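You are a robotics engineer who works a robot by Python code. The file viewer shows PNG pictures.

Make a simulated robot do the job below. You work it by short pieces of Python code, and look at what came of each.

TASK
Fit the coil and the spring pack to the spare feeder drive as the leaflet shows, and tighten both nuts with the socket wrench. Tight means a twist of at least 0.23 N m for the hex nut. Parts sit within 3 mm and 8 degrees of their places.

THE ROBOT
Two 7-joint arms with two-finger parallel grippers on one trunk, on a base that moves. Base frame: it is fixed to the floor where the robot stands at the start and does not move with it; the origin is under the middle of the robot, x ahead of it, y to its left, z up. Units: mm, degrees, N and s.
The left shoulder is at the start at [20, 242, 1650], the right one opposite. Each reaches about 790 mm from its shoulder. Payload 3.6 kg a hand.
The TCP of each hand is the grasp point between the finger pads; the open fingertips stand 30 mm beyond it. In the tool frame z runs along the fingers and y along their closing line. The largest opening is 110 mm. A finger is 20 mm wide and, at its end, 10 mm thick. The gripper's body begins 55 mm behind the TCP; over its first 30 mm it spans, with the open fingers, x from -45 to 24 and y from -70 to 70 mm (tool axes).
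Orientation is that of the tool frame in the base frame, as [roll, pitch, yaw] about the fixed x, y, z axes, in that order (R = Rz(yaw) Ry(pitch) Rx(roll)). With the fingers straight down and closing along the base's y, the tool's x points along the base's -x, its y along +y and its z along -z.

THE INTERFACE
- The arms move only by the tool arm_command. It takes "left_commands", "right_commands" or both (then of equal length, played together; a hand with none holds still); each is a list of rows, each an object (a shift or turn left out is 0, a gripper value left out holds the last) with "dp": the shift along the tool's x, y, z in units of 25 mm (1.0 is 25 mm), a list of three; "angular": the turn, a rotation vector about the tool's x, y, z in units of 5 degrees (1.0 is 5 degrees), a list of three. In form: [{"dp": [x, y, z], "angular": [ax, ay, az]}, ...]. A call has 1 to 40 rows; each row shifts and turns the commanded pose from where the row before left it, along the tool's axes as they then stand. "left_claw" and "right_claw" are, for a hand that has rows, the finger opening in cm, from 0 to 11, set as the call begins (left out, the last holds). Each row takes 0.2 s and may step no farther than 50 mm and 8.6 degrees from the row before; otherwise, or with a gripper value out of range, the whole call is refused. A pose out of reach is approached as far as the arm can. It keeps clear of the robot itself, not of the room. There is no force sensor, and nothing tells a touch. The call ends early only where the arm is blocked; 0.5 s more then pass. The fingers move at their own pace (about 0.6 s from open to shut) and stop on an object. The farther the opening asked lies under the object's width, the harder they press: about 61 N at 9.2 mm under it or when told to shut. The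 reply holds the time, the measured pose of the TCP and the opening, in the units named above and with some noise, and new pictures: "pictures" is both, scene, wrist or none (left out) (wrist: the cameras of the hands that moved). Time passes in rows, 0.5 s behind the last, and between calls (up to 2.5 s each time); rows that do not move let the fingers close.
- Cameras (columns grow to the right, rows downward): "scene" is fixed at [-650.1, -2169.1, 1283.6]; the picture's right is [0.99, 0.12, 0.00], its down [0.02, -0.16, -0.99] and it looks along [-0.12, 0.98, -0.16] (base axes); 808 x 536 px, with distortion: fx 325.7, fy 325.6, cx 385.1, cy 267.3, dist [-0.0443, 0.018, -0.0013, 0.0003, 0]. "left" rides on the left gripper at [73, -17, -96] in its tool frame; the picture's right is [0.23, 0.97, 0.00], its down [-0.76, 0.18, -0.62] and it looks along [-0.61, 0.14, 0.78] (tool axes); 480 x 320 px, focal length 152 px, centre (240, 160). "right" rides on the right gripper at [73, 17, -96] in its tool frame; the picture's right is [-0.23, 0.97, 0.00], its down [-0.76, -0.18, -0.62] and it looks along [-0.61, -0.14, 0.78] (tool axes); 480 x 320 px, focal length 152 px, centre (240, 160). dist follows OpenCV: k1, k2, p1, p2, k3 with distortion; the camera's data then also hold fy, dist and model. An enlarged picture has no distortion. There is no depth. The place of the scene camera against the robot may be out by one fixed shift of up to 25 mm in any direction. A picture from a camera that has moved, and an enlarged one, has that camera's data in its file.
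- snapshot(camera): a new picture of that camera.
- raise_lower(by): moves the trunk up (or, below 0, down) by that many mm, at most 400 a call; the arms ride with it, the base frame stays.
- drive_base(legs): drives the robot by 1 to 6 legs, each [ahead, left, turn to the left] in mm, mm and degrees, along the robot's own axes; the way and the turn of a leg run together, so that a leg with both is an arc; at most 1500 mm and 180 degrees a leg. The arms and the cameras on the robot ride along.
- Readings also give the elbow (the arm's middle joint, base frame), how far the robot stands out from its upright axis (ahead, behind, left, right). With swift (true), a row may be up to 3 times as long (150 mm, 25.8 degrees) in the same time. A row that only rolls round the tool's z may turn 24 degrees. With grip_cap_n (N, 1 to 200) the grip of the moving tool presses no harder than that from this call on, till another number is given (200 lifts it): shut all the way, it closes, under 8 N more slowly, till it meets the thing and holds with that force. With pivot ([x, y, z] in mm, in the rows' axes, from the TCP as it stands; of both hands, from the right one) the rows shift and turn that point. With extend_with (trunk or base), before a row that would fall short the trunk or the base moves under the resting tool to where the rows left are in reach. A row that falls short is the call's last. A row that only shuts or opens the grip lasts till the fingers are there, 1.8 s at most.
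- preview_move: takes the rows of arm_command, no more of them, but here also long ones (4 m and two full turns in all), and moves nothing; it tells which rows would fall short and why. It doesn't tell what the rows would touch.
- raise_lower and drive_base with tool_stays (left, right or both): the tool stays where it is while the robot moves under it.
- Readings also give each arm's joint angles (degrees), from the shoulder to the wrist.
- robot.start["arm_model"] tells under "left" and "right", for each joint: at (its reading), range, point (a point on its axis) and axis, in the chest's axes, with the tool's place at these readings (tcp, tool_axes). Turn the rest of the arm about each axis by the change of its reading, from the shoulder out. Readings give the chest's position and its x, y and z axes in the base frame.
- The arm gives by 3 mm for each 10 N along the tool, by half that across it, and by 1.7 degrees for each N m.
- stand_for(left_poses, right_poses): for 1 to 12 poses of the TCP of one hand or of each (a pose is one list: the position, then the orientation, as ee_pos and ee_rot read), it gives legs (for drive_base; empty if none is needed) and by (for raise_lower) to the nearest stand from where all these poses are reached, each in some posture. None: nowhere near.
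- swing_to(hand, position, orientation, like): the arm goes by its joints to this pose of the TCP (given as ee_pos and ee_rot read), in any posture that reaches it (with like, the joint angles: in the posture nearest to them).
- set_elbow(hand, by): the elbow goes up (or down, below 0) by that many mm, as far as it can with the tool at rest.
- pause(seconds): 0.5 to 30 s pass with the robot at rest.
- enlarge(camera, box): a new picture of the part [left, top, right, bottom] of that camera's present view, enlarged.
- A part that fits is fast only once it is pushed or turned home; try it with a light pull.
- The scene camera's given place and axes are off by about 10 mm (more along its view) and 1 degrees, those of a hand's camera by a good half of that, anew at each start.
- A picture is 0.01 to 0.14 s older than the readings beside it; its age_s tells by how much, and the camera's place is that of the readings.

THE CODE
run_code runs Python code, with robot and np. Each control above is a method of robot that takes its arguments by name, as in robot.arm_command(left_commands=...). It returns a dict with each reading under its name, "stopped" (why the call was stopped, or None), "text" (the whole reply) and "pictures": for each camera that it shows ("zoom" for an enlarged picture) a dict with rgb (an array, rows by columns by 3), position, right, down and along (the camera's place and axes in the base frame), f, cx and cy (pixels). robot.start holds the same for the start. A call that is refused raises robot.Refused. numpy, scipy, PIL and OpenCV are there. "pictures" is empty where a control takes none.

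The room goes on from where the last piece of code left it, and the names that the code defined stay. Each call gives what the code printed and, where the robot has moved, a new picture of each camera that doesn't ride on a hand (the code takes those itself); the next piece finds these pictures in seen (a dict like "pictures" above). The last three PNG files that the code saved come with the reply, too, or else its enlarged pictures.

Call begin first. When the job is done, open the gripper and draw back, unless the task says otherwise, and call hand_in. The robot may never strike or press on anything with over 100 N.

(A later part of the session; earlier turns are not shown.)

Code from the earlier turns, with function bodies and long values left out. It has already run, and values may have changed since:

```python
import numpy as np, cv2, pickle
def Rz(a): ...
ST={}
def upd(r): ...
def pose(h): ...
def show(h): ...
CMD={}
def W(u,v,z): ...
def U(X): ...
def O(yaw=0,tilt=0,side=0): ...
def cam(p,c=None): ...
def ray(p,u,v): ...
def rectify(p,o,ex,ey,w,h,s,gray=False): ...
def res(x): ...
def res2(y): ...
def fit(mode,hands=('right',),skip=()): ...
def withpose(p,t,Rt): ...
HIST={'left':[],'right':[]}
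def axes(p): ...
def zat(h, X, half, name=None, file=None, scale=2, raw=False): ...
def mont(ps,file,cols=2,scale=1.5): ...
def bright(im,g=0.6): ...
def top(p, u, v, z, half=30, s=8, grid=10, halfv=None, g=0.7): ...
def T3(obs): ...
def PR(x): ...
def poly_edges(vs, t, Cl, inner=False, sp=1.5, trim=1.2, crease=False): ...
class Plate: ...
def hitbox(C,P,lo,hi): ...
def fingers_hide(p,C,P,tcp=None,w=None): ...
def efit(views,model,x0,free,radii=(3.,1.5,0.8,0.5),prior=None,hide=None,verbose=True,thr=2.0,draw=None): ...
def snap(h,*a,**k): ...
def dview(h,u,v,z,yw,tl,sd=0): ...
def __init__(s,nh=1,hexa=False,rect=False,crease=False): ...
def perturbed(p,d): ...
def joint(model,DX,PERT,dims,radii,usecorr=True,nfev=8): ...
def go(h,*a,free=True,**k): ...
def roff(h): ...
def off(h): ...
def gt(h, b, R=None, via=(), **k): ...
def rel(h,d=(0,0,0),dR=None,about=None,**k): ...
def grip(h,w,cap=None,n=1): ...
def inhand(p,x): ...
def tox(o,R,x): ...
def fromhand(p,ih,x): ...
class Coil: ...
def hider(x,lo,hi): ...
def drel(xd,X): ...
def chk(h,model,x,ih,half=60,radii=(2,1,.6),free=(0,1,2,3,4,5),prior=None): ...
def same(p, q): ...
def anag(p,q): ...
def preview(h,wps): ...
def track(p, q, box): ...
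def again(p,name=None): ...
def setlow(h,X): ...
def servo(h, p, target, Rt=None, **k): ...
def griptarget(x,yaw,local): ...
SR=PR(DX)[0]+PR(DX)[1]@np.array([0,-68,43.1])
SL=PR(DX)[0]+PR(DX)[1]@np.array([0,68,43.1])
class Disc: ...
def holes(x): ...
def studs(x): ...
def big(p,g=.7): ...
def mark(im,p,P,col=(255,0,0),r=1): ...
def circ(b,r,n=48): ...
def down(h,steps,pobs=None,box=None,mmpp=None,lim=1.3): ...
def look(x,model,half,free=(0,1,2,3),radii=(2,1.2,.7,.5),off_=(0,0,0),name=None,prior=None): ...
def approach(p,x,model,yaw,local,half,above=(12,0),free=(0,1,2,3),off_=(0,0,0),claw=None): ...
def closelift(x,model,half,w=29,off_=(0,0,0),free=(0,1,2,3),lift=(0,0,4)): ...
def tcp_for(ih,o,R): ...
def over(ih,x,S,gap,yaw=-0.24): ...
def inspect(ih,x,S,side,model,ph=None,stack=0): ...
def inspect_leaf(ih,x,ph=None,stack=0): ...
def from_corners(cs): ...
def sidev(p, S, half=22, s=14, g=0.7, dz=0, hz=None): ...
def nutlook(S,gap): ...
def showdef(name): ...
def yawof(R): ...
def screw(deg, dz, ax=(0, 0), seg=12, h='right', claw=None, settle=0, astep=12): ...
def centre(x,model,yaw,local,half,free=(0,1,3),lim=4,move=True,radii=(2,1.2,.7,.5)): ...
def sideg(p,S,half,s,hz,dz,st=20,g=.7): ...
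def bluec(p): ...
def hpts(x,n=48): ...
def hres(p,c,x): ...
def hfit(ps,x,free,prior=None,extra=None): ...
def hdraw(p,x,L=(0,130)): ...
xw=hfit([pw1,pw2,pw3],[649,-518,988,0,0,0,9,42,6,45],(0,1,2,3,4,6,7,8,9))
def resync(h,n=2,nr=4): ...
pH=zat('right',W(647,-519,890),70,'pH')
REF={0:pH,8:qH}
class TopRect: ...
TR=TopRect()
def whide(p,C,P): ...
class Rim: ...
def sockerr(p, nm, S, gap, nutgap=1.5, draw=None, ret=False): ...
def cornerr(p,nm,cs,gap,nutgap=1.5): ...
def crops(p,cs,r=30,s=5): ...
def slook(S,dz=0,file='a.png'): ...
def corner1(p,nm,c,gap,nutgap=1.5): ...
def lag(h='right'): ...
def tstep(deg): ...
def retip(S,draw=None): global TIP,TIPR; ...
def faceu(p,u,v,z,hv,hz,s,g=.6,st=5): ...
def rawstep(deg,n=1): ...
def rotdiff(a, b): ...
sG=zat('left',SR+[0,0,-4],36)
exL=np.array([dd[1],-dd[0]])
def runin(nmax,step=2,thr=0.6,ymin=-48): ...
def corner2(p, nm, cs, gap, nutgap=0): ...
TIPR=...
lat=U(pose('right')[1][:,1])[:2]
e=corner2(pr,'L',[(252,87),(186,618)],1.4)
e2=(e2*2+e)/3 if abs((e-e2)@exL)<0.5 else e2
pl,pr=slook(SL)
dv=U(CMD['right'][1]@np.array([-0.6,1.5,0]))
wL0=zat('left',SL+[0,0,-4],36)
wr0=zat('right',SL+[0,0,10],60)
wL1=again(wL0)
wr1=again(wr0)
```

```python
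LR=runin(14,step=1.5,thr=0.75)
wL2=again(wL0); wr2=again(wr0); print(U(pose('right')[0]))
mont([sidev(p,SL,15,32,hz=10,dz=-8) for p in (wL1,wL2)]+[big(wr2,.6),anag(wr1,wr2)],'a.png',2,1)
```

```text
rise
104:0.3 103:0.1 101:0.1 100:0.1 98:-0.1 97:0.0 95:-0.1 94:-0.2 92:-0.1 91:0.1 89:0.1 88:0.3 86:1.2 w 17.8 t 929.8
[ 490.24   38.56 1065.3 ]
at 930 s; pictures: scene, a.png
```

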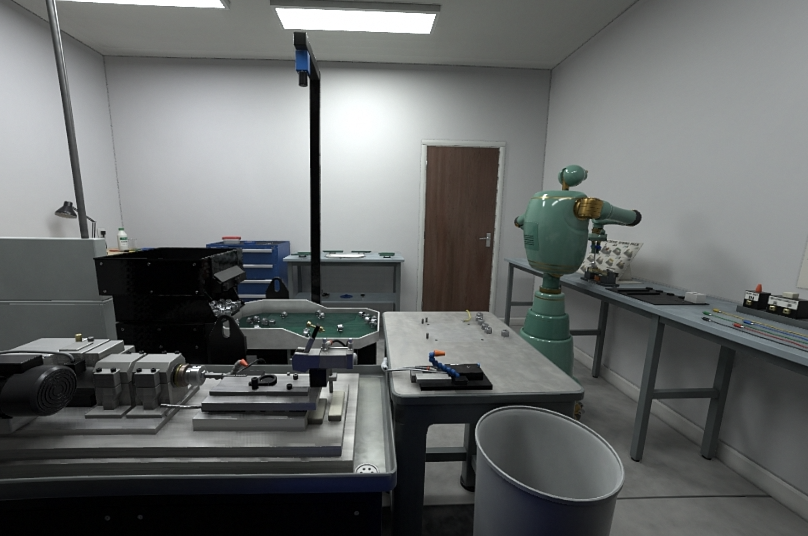

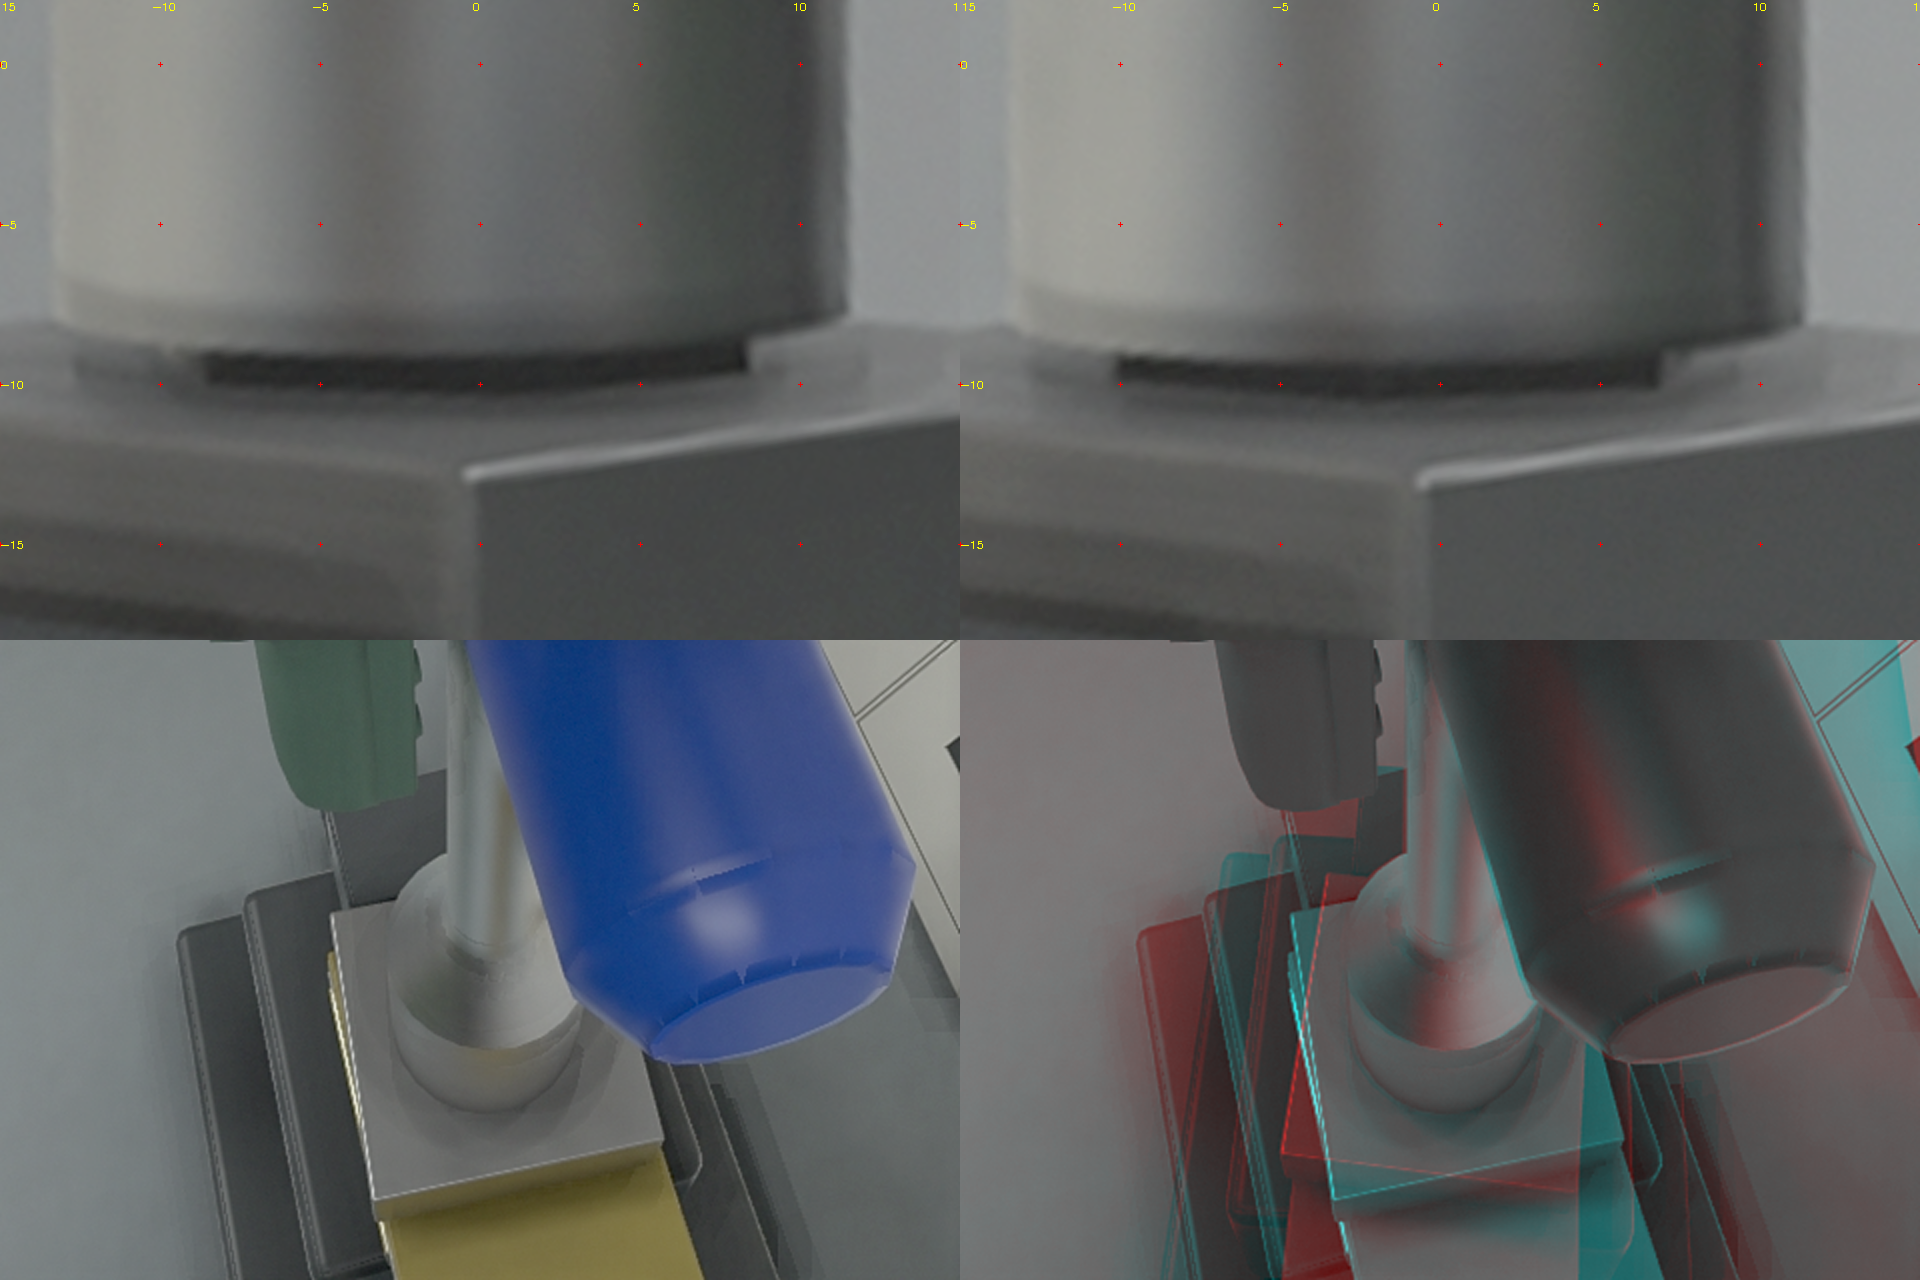

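```python
upd(robot.pause(seconds=1.5)); print('held: lag %.1f w %.1f'%(lag(),ST['right_grip_width']))
l=tstep(1.5); print('yaw %.1f lag %.1f w %.1f'%(yawof(CMD['right'][1]),l,ST['right_grip_width']))
upd(robot.pause(seconds=1.0)); print('held: lag %.1f w %.1f'%(lag(),ST['right_grip_width']))
wL3=again(wL0); wr3=again(wr0)
for k in range(4):
    l=tstep(-1.4); print('yaw %.1f lag %.1f w %.1f'%(yawof(CMD['right'][1]),l,ST['right_grip_width']))
wL4=again(wL0); wr4=again(wr0)
mont([sidev(p,SL,15,21,hz=6,dz=-9) for p in (wL2,wL3,wL4)],'a.png',3,1); mont([anag(wr2,wr3),anag(wr1,wr4)],'b.png',2,1)
```

```text
held: lag 1.1 w 17.8
yaw 84.7 lag 1.6 w 17.9
held: lag 1.6 w 18.0
yaw 86.1 lag 0.3 w 18.0
yaw 87.5 lag -0.2 w 17.4
yaw 88.9 lag -0.6 w 17.3
yaw 90.3 lag -0.7 w 17.3
at 934 s; pictures: scene, a.png, b.png
```

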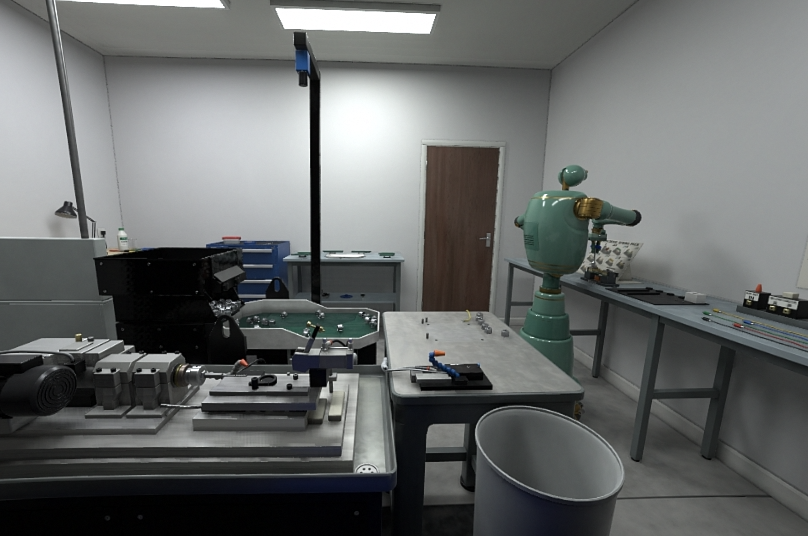

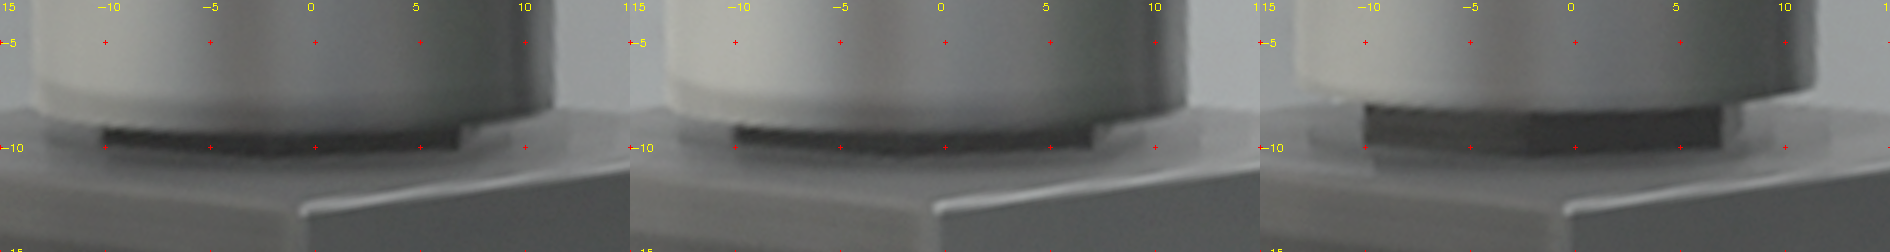

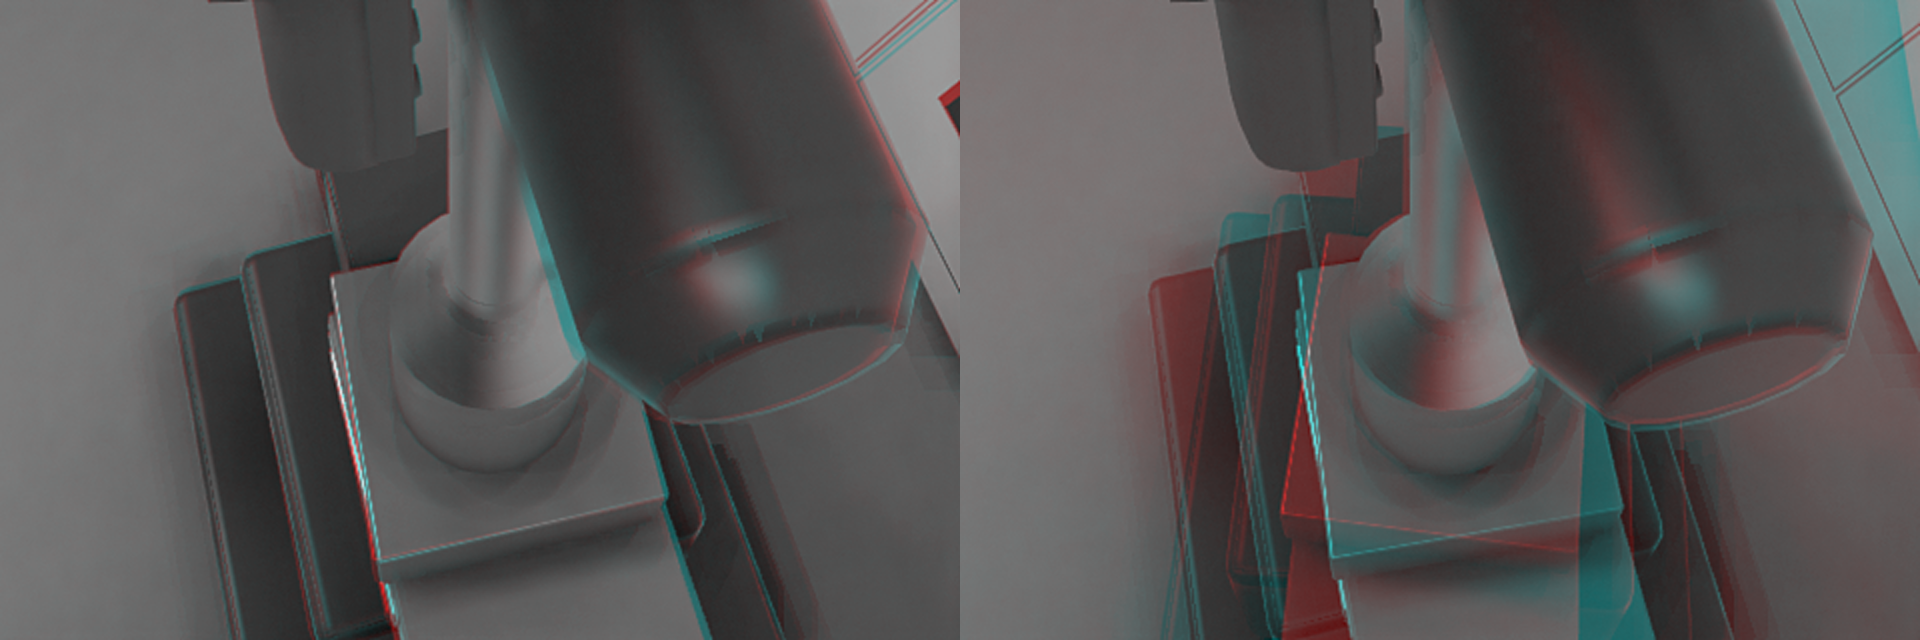

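```python
rel('right',(0,0,11),step=2,settle=1,quiet=True,free=False)
d=[]; retip(SL,d); print(ST['right_grip_width'])
rel('right',(0,0,25),step=6,quiet=True); HIST['right']=HIST['right'][-1:]
fL=zat('left',SL+[0,0,-6],36); fR=zat('left',SR+[0,0,-6],36)
mont([sidev(fL,SL,24,20,hz=16,dz=-6),sidev(fR,SR,24,20,hz=16,dz=-6),d[0],sidev(sG,SR,24,20,hz=16,dz=-6)],'a.png',2,1)
print(U(cam(fR)[0]),U(cam(sG)[0]))
```

```text
rim [  1.04  -0.73 118.2 ] score 49
17.3
[324.73 240.36 973.68] [320.35 237.1  938.83]
at 937 s; pictures: scene, a.png
```

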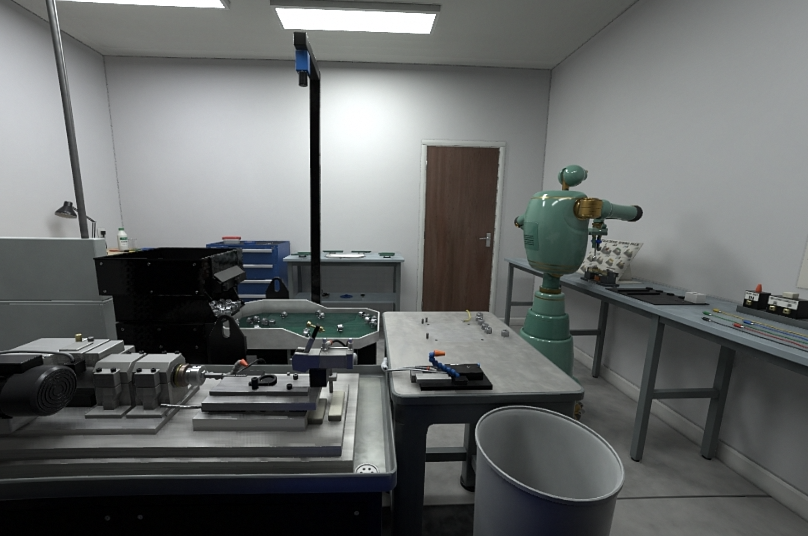

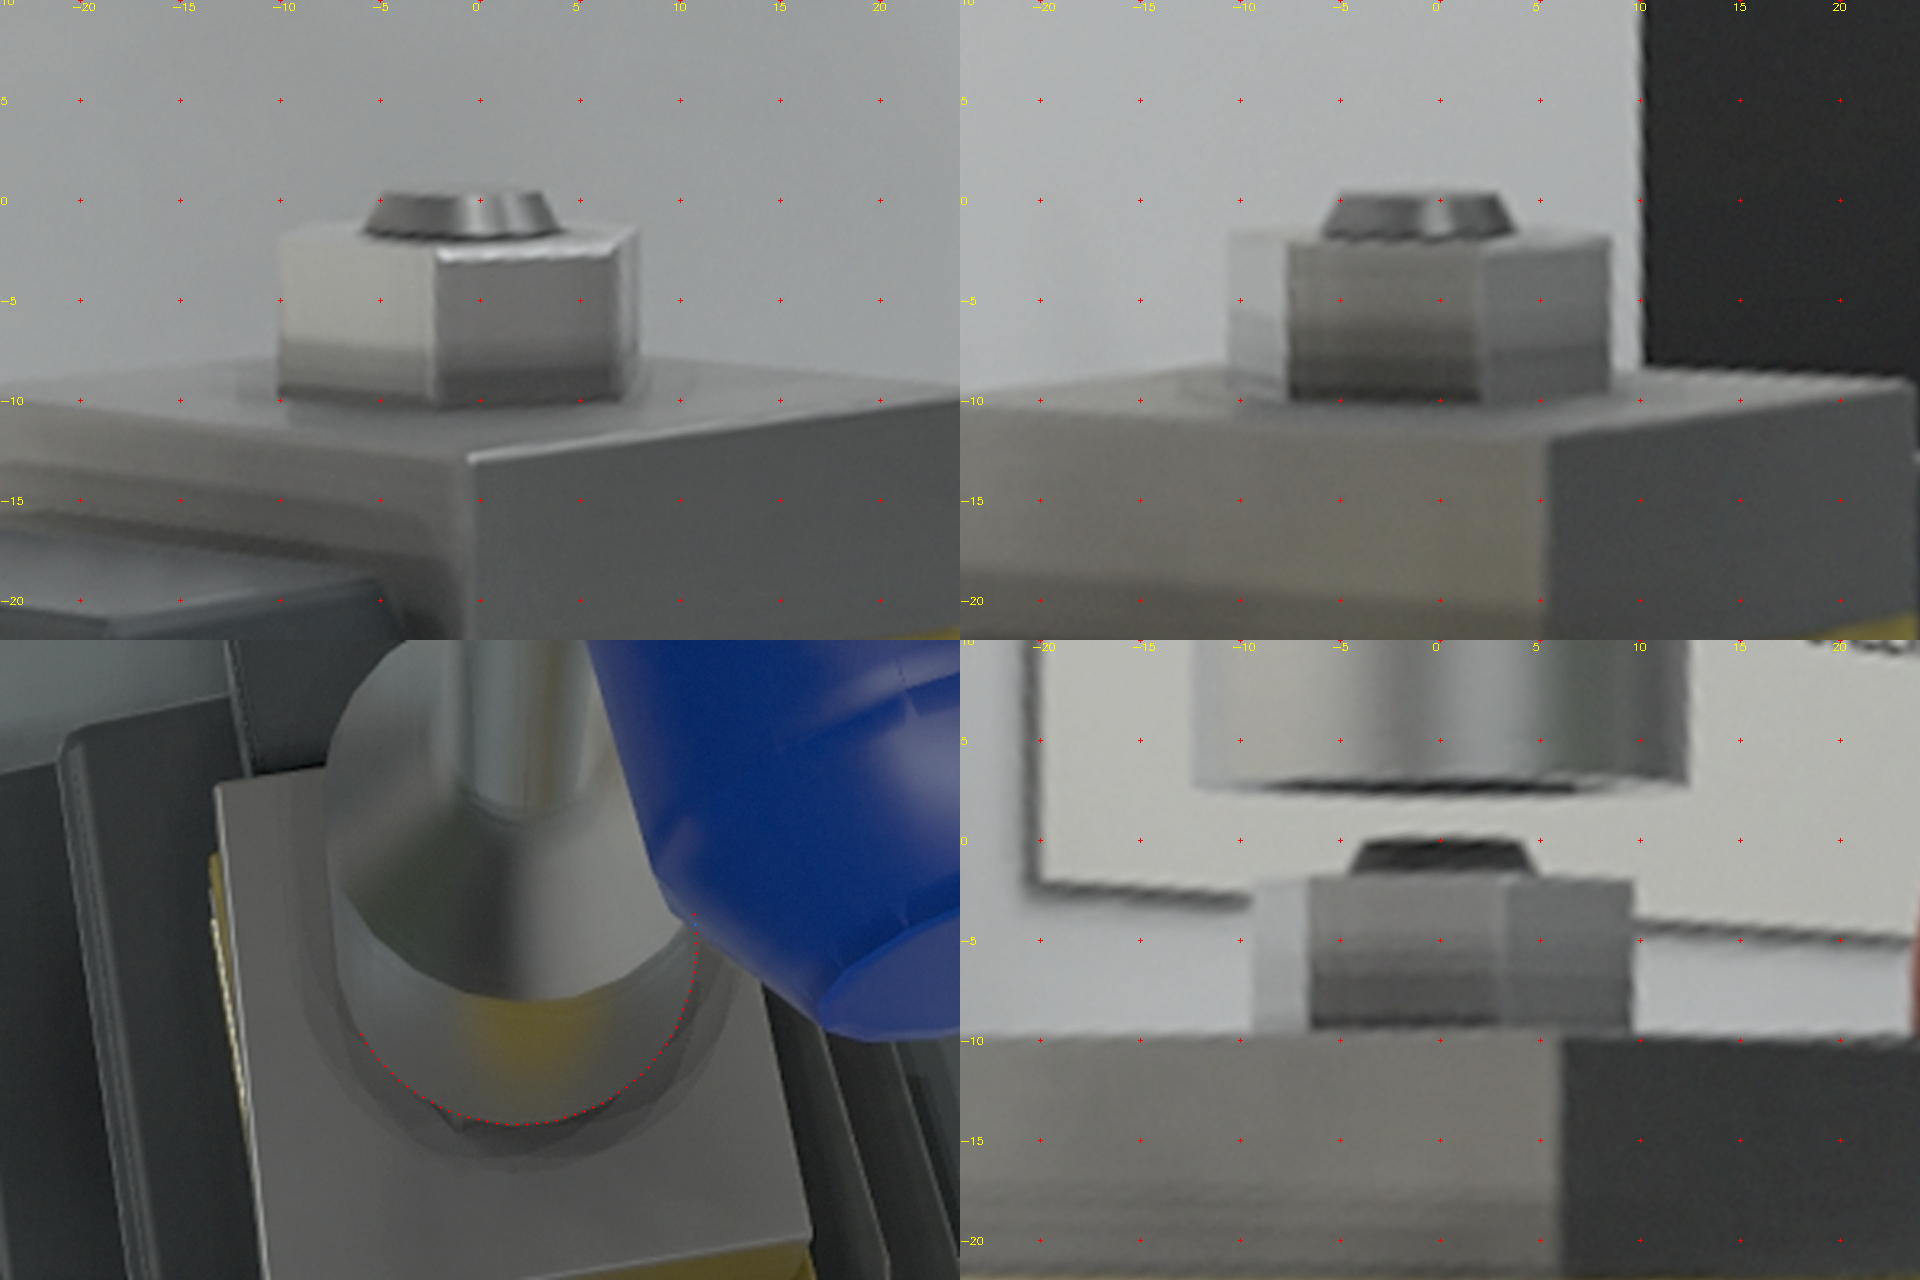

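```python
print(preview('right',[(W(490,39,1112),O(90)),(W(500,-200,1112),O(90)),(W(647,-519,1100),O(90)),(W(647,-519,1040),O(90))]))
gt('right',(647.3,-519,1075),O(90.2),via=[((490,39,1112),O(90)),((500,-200,1112),O(90)),((647.3,-519,1100),O(90))],step=20,settle=1)
HIST['right']=HIST['right'][-1:]
gt('right',(647.3,-519,1050),O(90.2),step=8,settle=1)
gt('right',(647.3,-519,1036),O(90.2),step=6,settle=1)
open('h24.py','a').write('''
def holdfit(p,draw=None,rim0=None):
    t,Rt=p['tcp']
    c=efit([p],TR,[647,-519,900.5,0,0,0,49.2,59.2],(0,1,3),radii=(4,2.5,1.5),hide=whide,verbose=False)
    c=efit([p],TR,c,(0,1,2,3),radii=(1,.7,.5),hide=whide,verbose=False,draw=draw)
    tp=U(t+Rt@(TIPR-[.44,.13,0] if rim0 is None else rim0))
    print('holder',c[:4].round(2),'rim',tp.round(2),'rim-holder',(tp-c[:3]).round(2)); return tp-c[:3]
''')
exec(open('h24.py').read())
d=[]
for k in (48,60): holdfit(REF[k],d if k==60 else None,np.array([-0.59,-0.53,118.2]))
q=again(pH); holdfit(q,d); print(TIPR)
mont(d+[anag(REF[60],q)],'a.png',2,1)
```

```text
every row is in reach
None
right at [ 726.7 -398.9 1072.2] [-179.9, 0.5, -79.9] err [ 3.4  -1.28  0.97] [ 0.4   0.04 -0.14] w 17.3 q [76.7, 57.2, -74.7, 73.6, 115.9, -107.6, -40.5]
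right at [ 728.6 -397.9 1050.9] [-179.9, 0.5, -79.9] err [ 4.41 -0.47  1.87] [ 0.4   0.04 -0.14] w 17.3 q [74.2, 56.2, -74.5, 72.1, 113.4, -104.3, -42.6]
right at [ 727.6 -398.7 1036.2] [-179.9, 0.5, -79.9] err [ 3.92 -0.86  1.62] [ 0.4   0.04 -0.14] w 17.3 q [72.5, 55.7, -74.4, 71.3, 111.8, -102.1, -44.0]
holder [ 646.75 -519.66  903.4    -0.28] rim [ 647.38 -518.61  903.75] rim-holder [0.64 1.04 0.35]
holder [ 646.72 -520.08  902.66   -0.27] rim [ 647.63 -519.12  915.96] rim-holder [ 0.9   0.96 13.3 ]
holder [ 647.01 -520.55  903.31   -0.07] rim [ 648.05 -518.74  917.81] rim-holder [ 1.04  1.81 14.5 ]
[  1.48  -0.6  118.2 ]
at 946 s; pictures: scene, a.png
```

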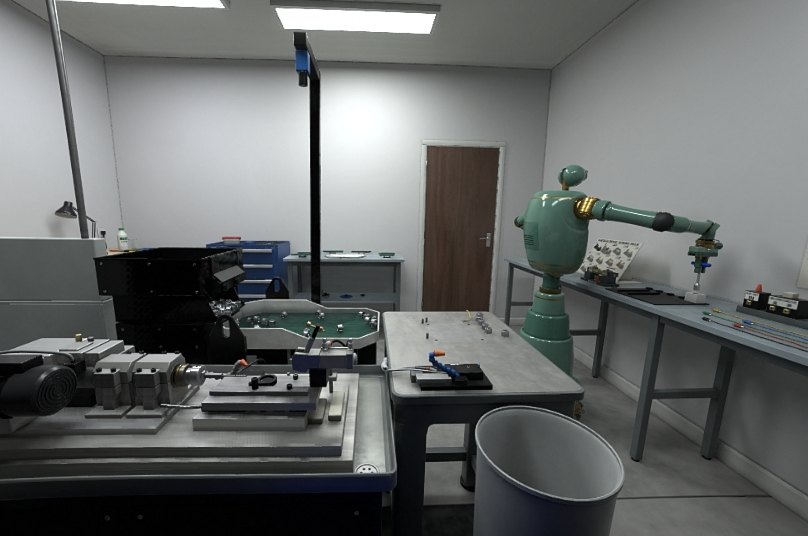

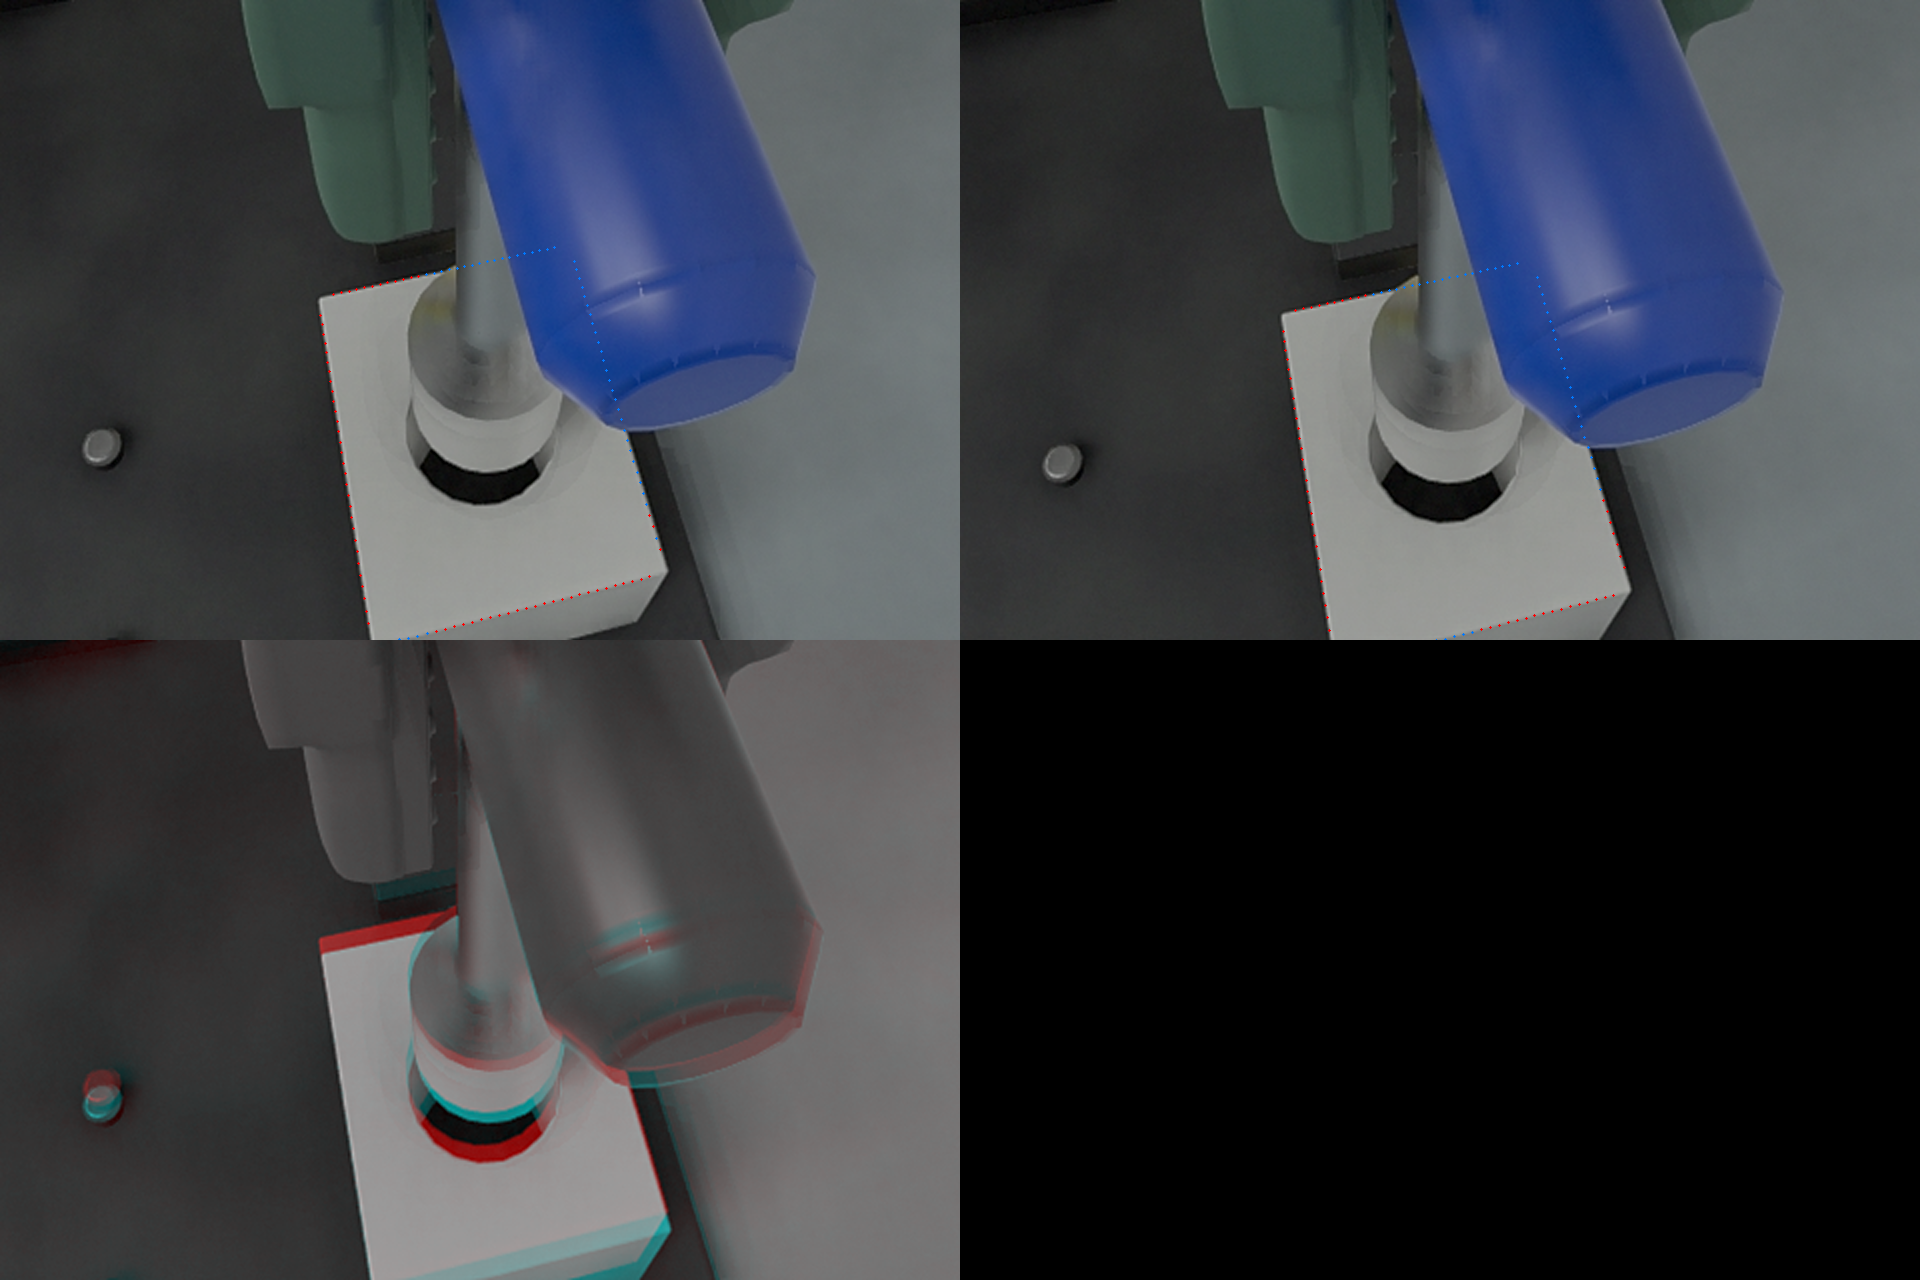

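```python
rel('right',(-0.35,-1.1,-14.5),step=4,settle=1,quiet=True,free=False)
d=[]; q=again(pH); e=holdfit(q,d)
mont([big(REF[48],.6),d[0]],'a.png',2,1)
```

```text
holder [ 647.87 -520.54  903.11   -0.21] rim [ 647.82 -519.79  903.19] rim-holder [-0.05  0.75  0.08]
at 947 s; pictures: scene, a.png
```

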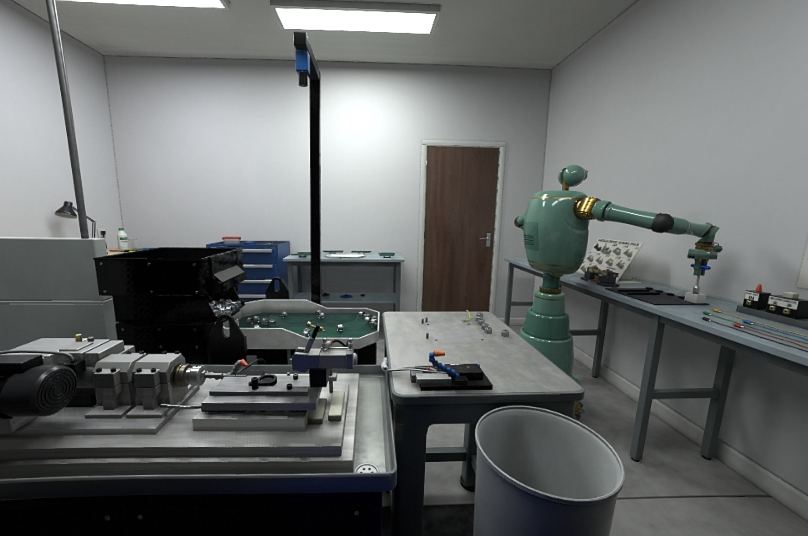

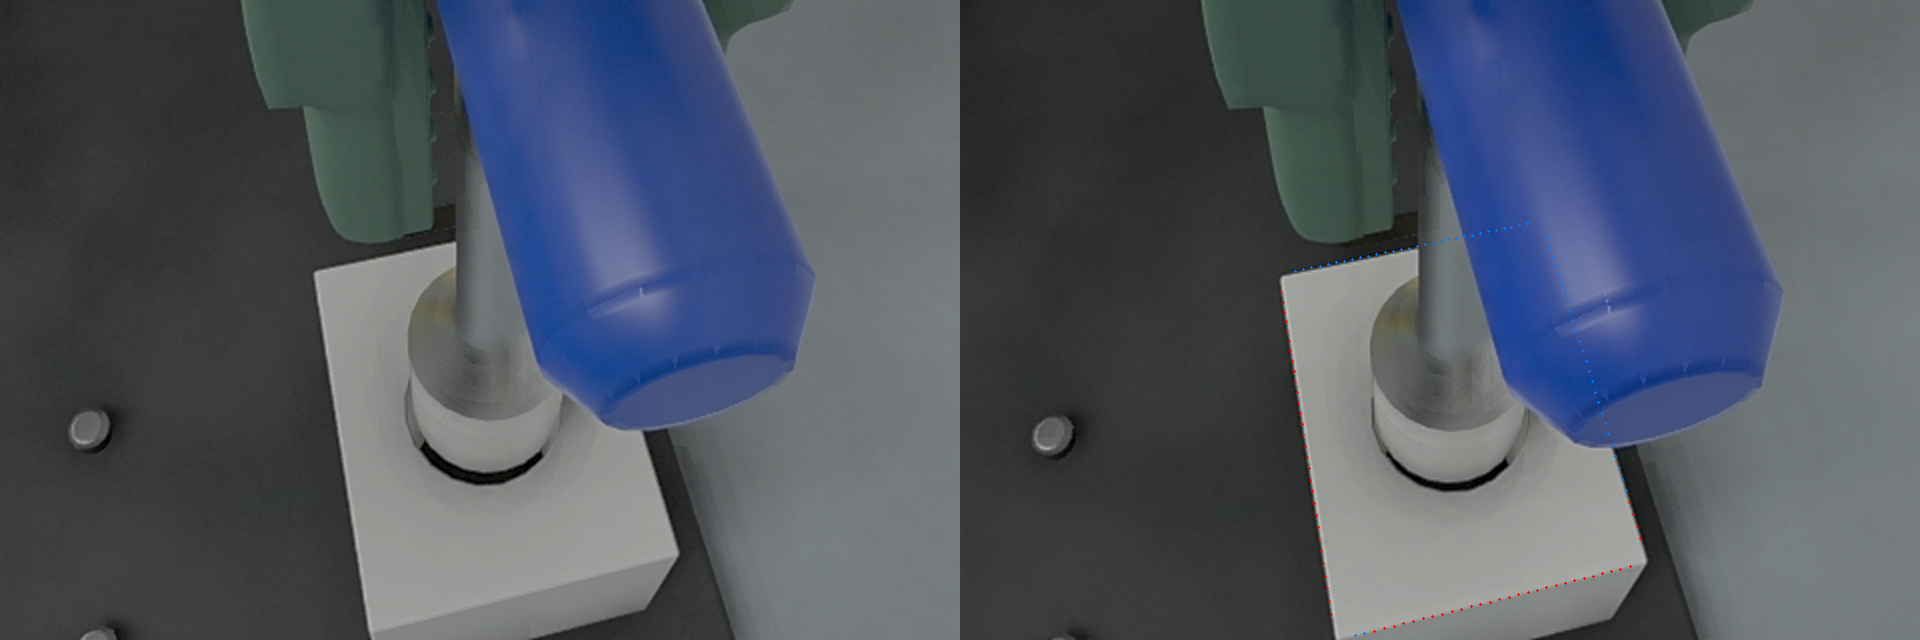

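```python
rel('right',(0.4,0.3,-1.5),step=3,settle=1,quiet=True,free=False)
z0=pose('right')[0][2]
for s_ in (3,3):
    rel('right',(0,0,-s_),step=1.5,settle=1,quiet=True,free=False); print(U(pose('right')[0]))
q=again(pH); e=holdfit(q)
if e[2]<-5.5:
    rel('right',(0,0,-37),step=4,settle=1,quiet=True,free=False); print(U(pose('right')[0]))
    q=again(pH); holdfit(q); holdfit(REF[0],None,np.array([-0.59,-0.53,118.2]))
mont([big(REF[0],.6),big(q,.6)],'a.png',2,1)
```

```text
[ 647.27 -519.79 1017.2 ]
[ 646.98 -518.02 1012.9 ]
holder [ 647.71 -520.87  902.73   -0.23] rim [ 648.04 -519.28  895.25] rim-holder [ 0.33  1.59 -7.48]
[ 647.32 -519.5   977.  ]
holder [  416.79  1109.14 -6756.72    -0.38] rim [ 648.05 -519.85  858.74] rim-holder [  231.26 -1628.98  7615.46]
holder [ 652.51 -553.45 1059.05   -0.25] rim [ 647.44 -518.55  855.97] rim-holder [  -5.07   34.9  -203.08]
at 952 s; pictures: scene, a.png
```

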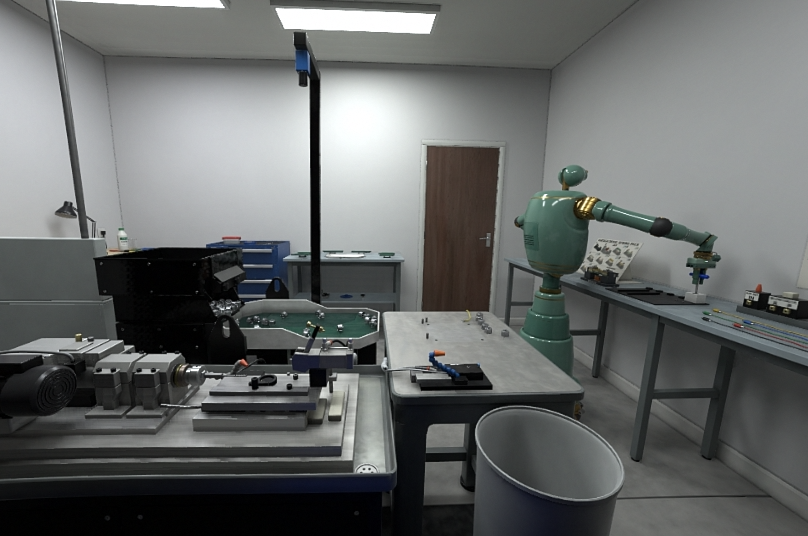

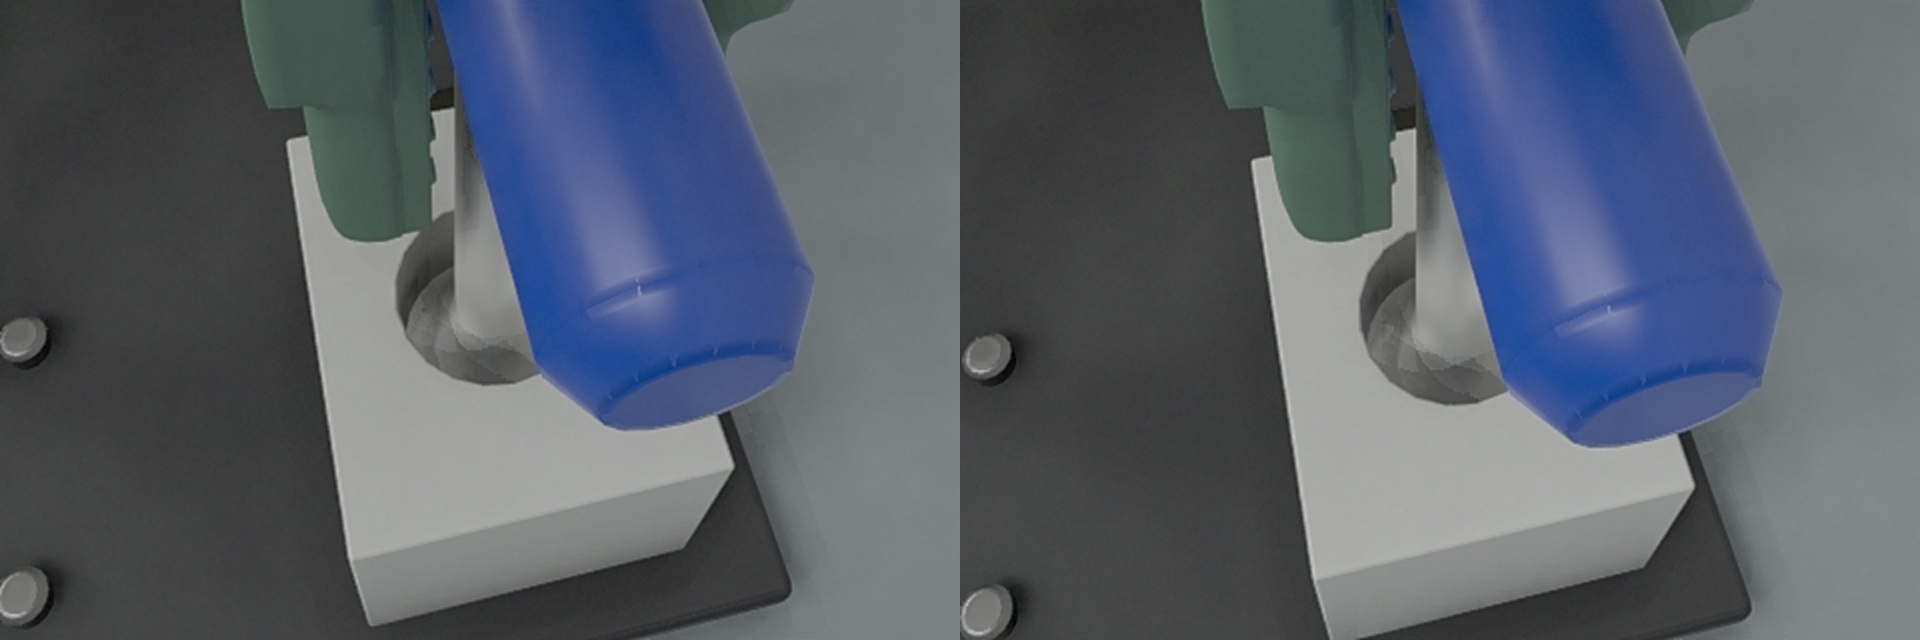

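```python
down('right',[1,1,1,1,1])
q1=again(pH)
grip('right',24,n=3); grip('right',45,n=2)
q2=again(pH)
rel('right',(0,0,76),step=10,settle=1,quiet=True)
pz=zat('right',W(648,-518,960),90); xwf=hfit([pz],xw,(0,1,2,3)); print('start',xw[:4].round(1))
mont([big(q1,.6),big(q2,.6),hdraw(pz,xwf)],'a.png',2,1)
```

```text
cmd 1.0 read z 975.2 (lag -0.9) moved 1.81 rot [-179.9, 0.5, -79.9]
cmd 2.0 read z 976.0 (lag 0.9) moved 1.17 rot [-180.0, 0.5, -79.9]
cmd 3.0 read z 975.7 (lag 1.6) moved 2.15 rot [-179.9, 0.4, -79.9]
cmd 4.0 read z 975.7 (lag 2.6) moved 0.14 rot [-179.9, 0.4, -79.9]
not following
right w 23.3 pos [ 647.01 -518.43  972.6 ] t 954.5
right w 44.6 pos [ 647.2  -518.46  972.1 ] t 955.3
[ 647.36 -518.14  989.68    0.38    0.8     0.      9.08   40.23    5.86   44.78] med 0.22
start [ 647.2 -519.2  989.4    0.2]
at 957 s; pictures: scene, a.png
```

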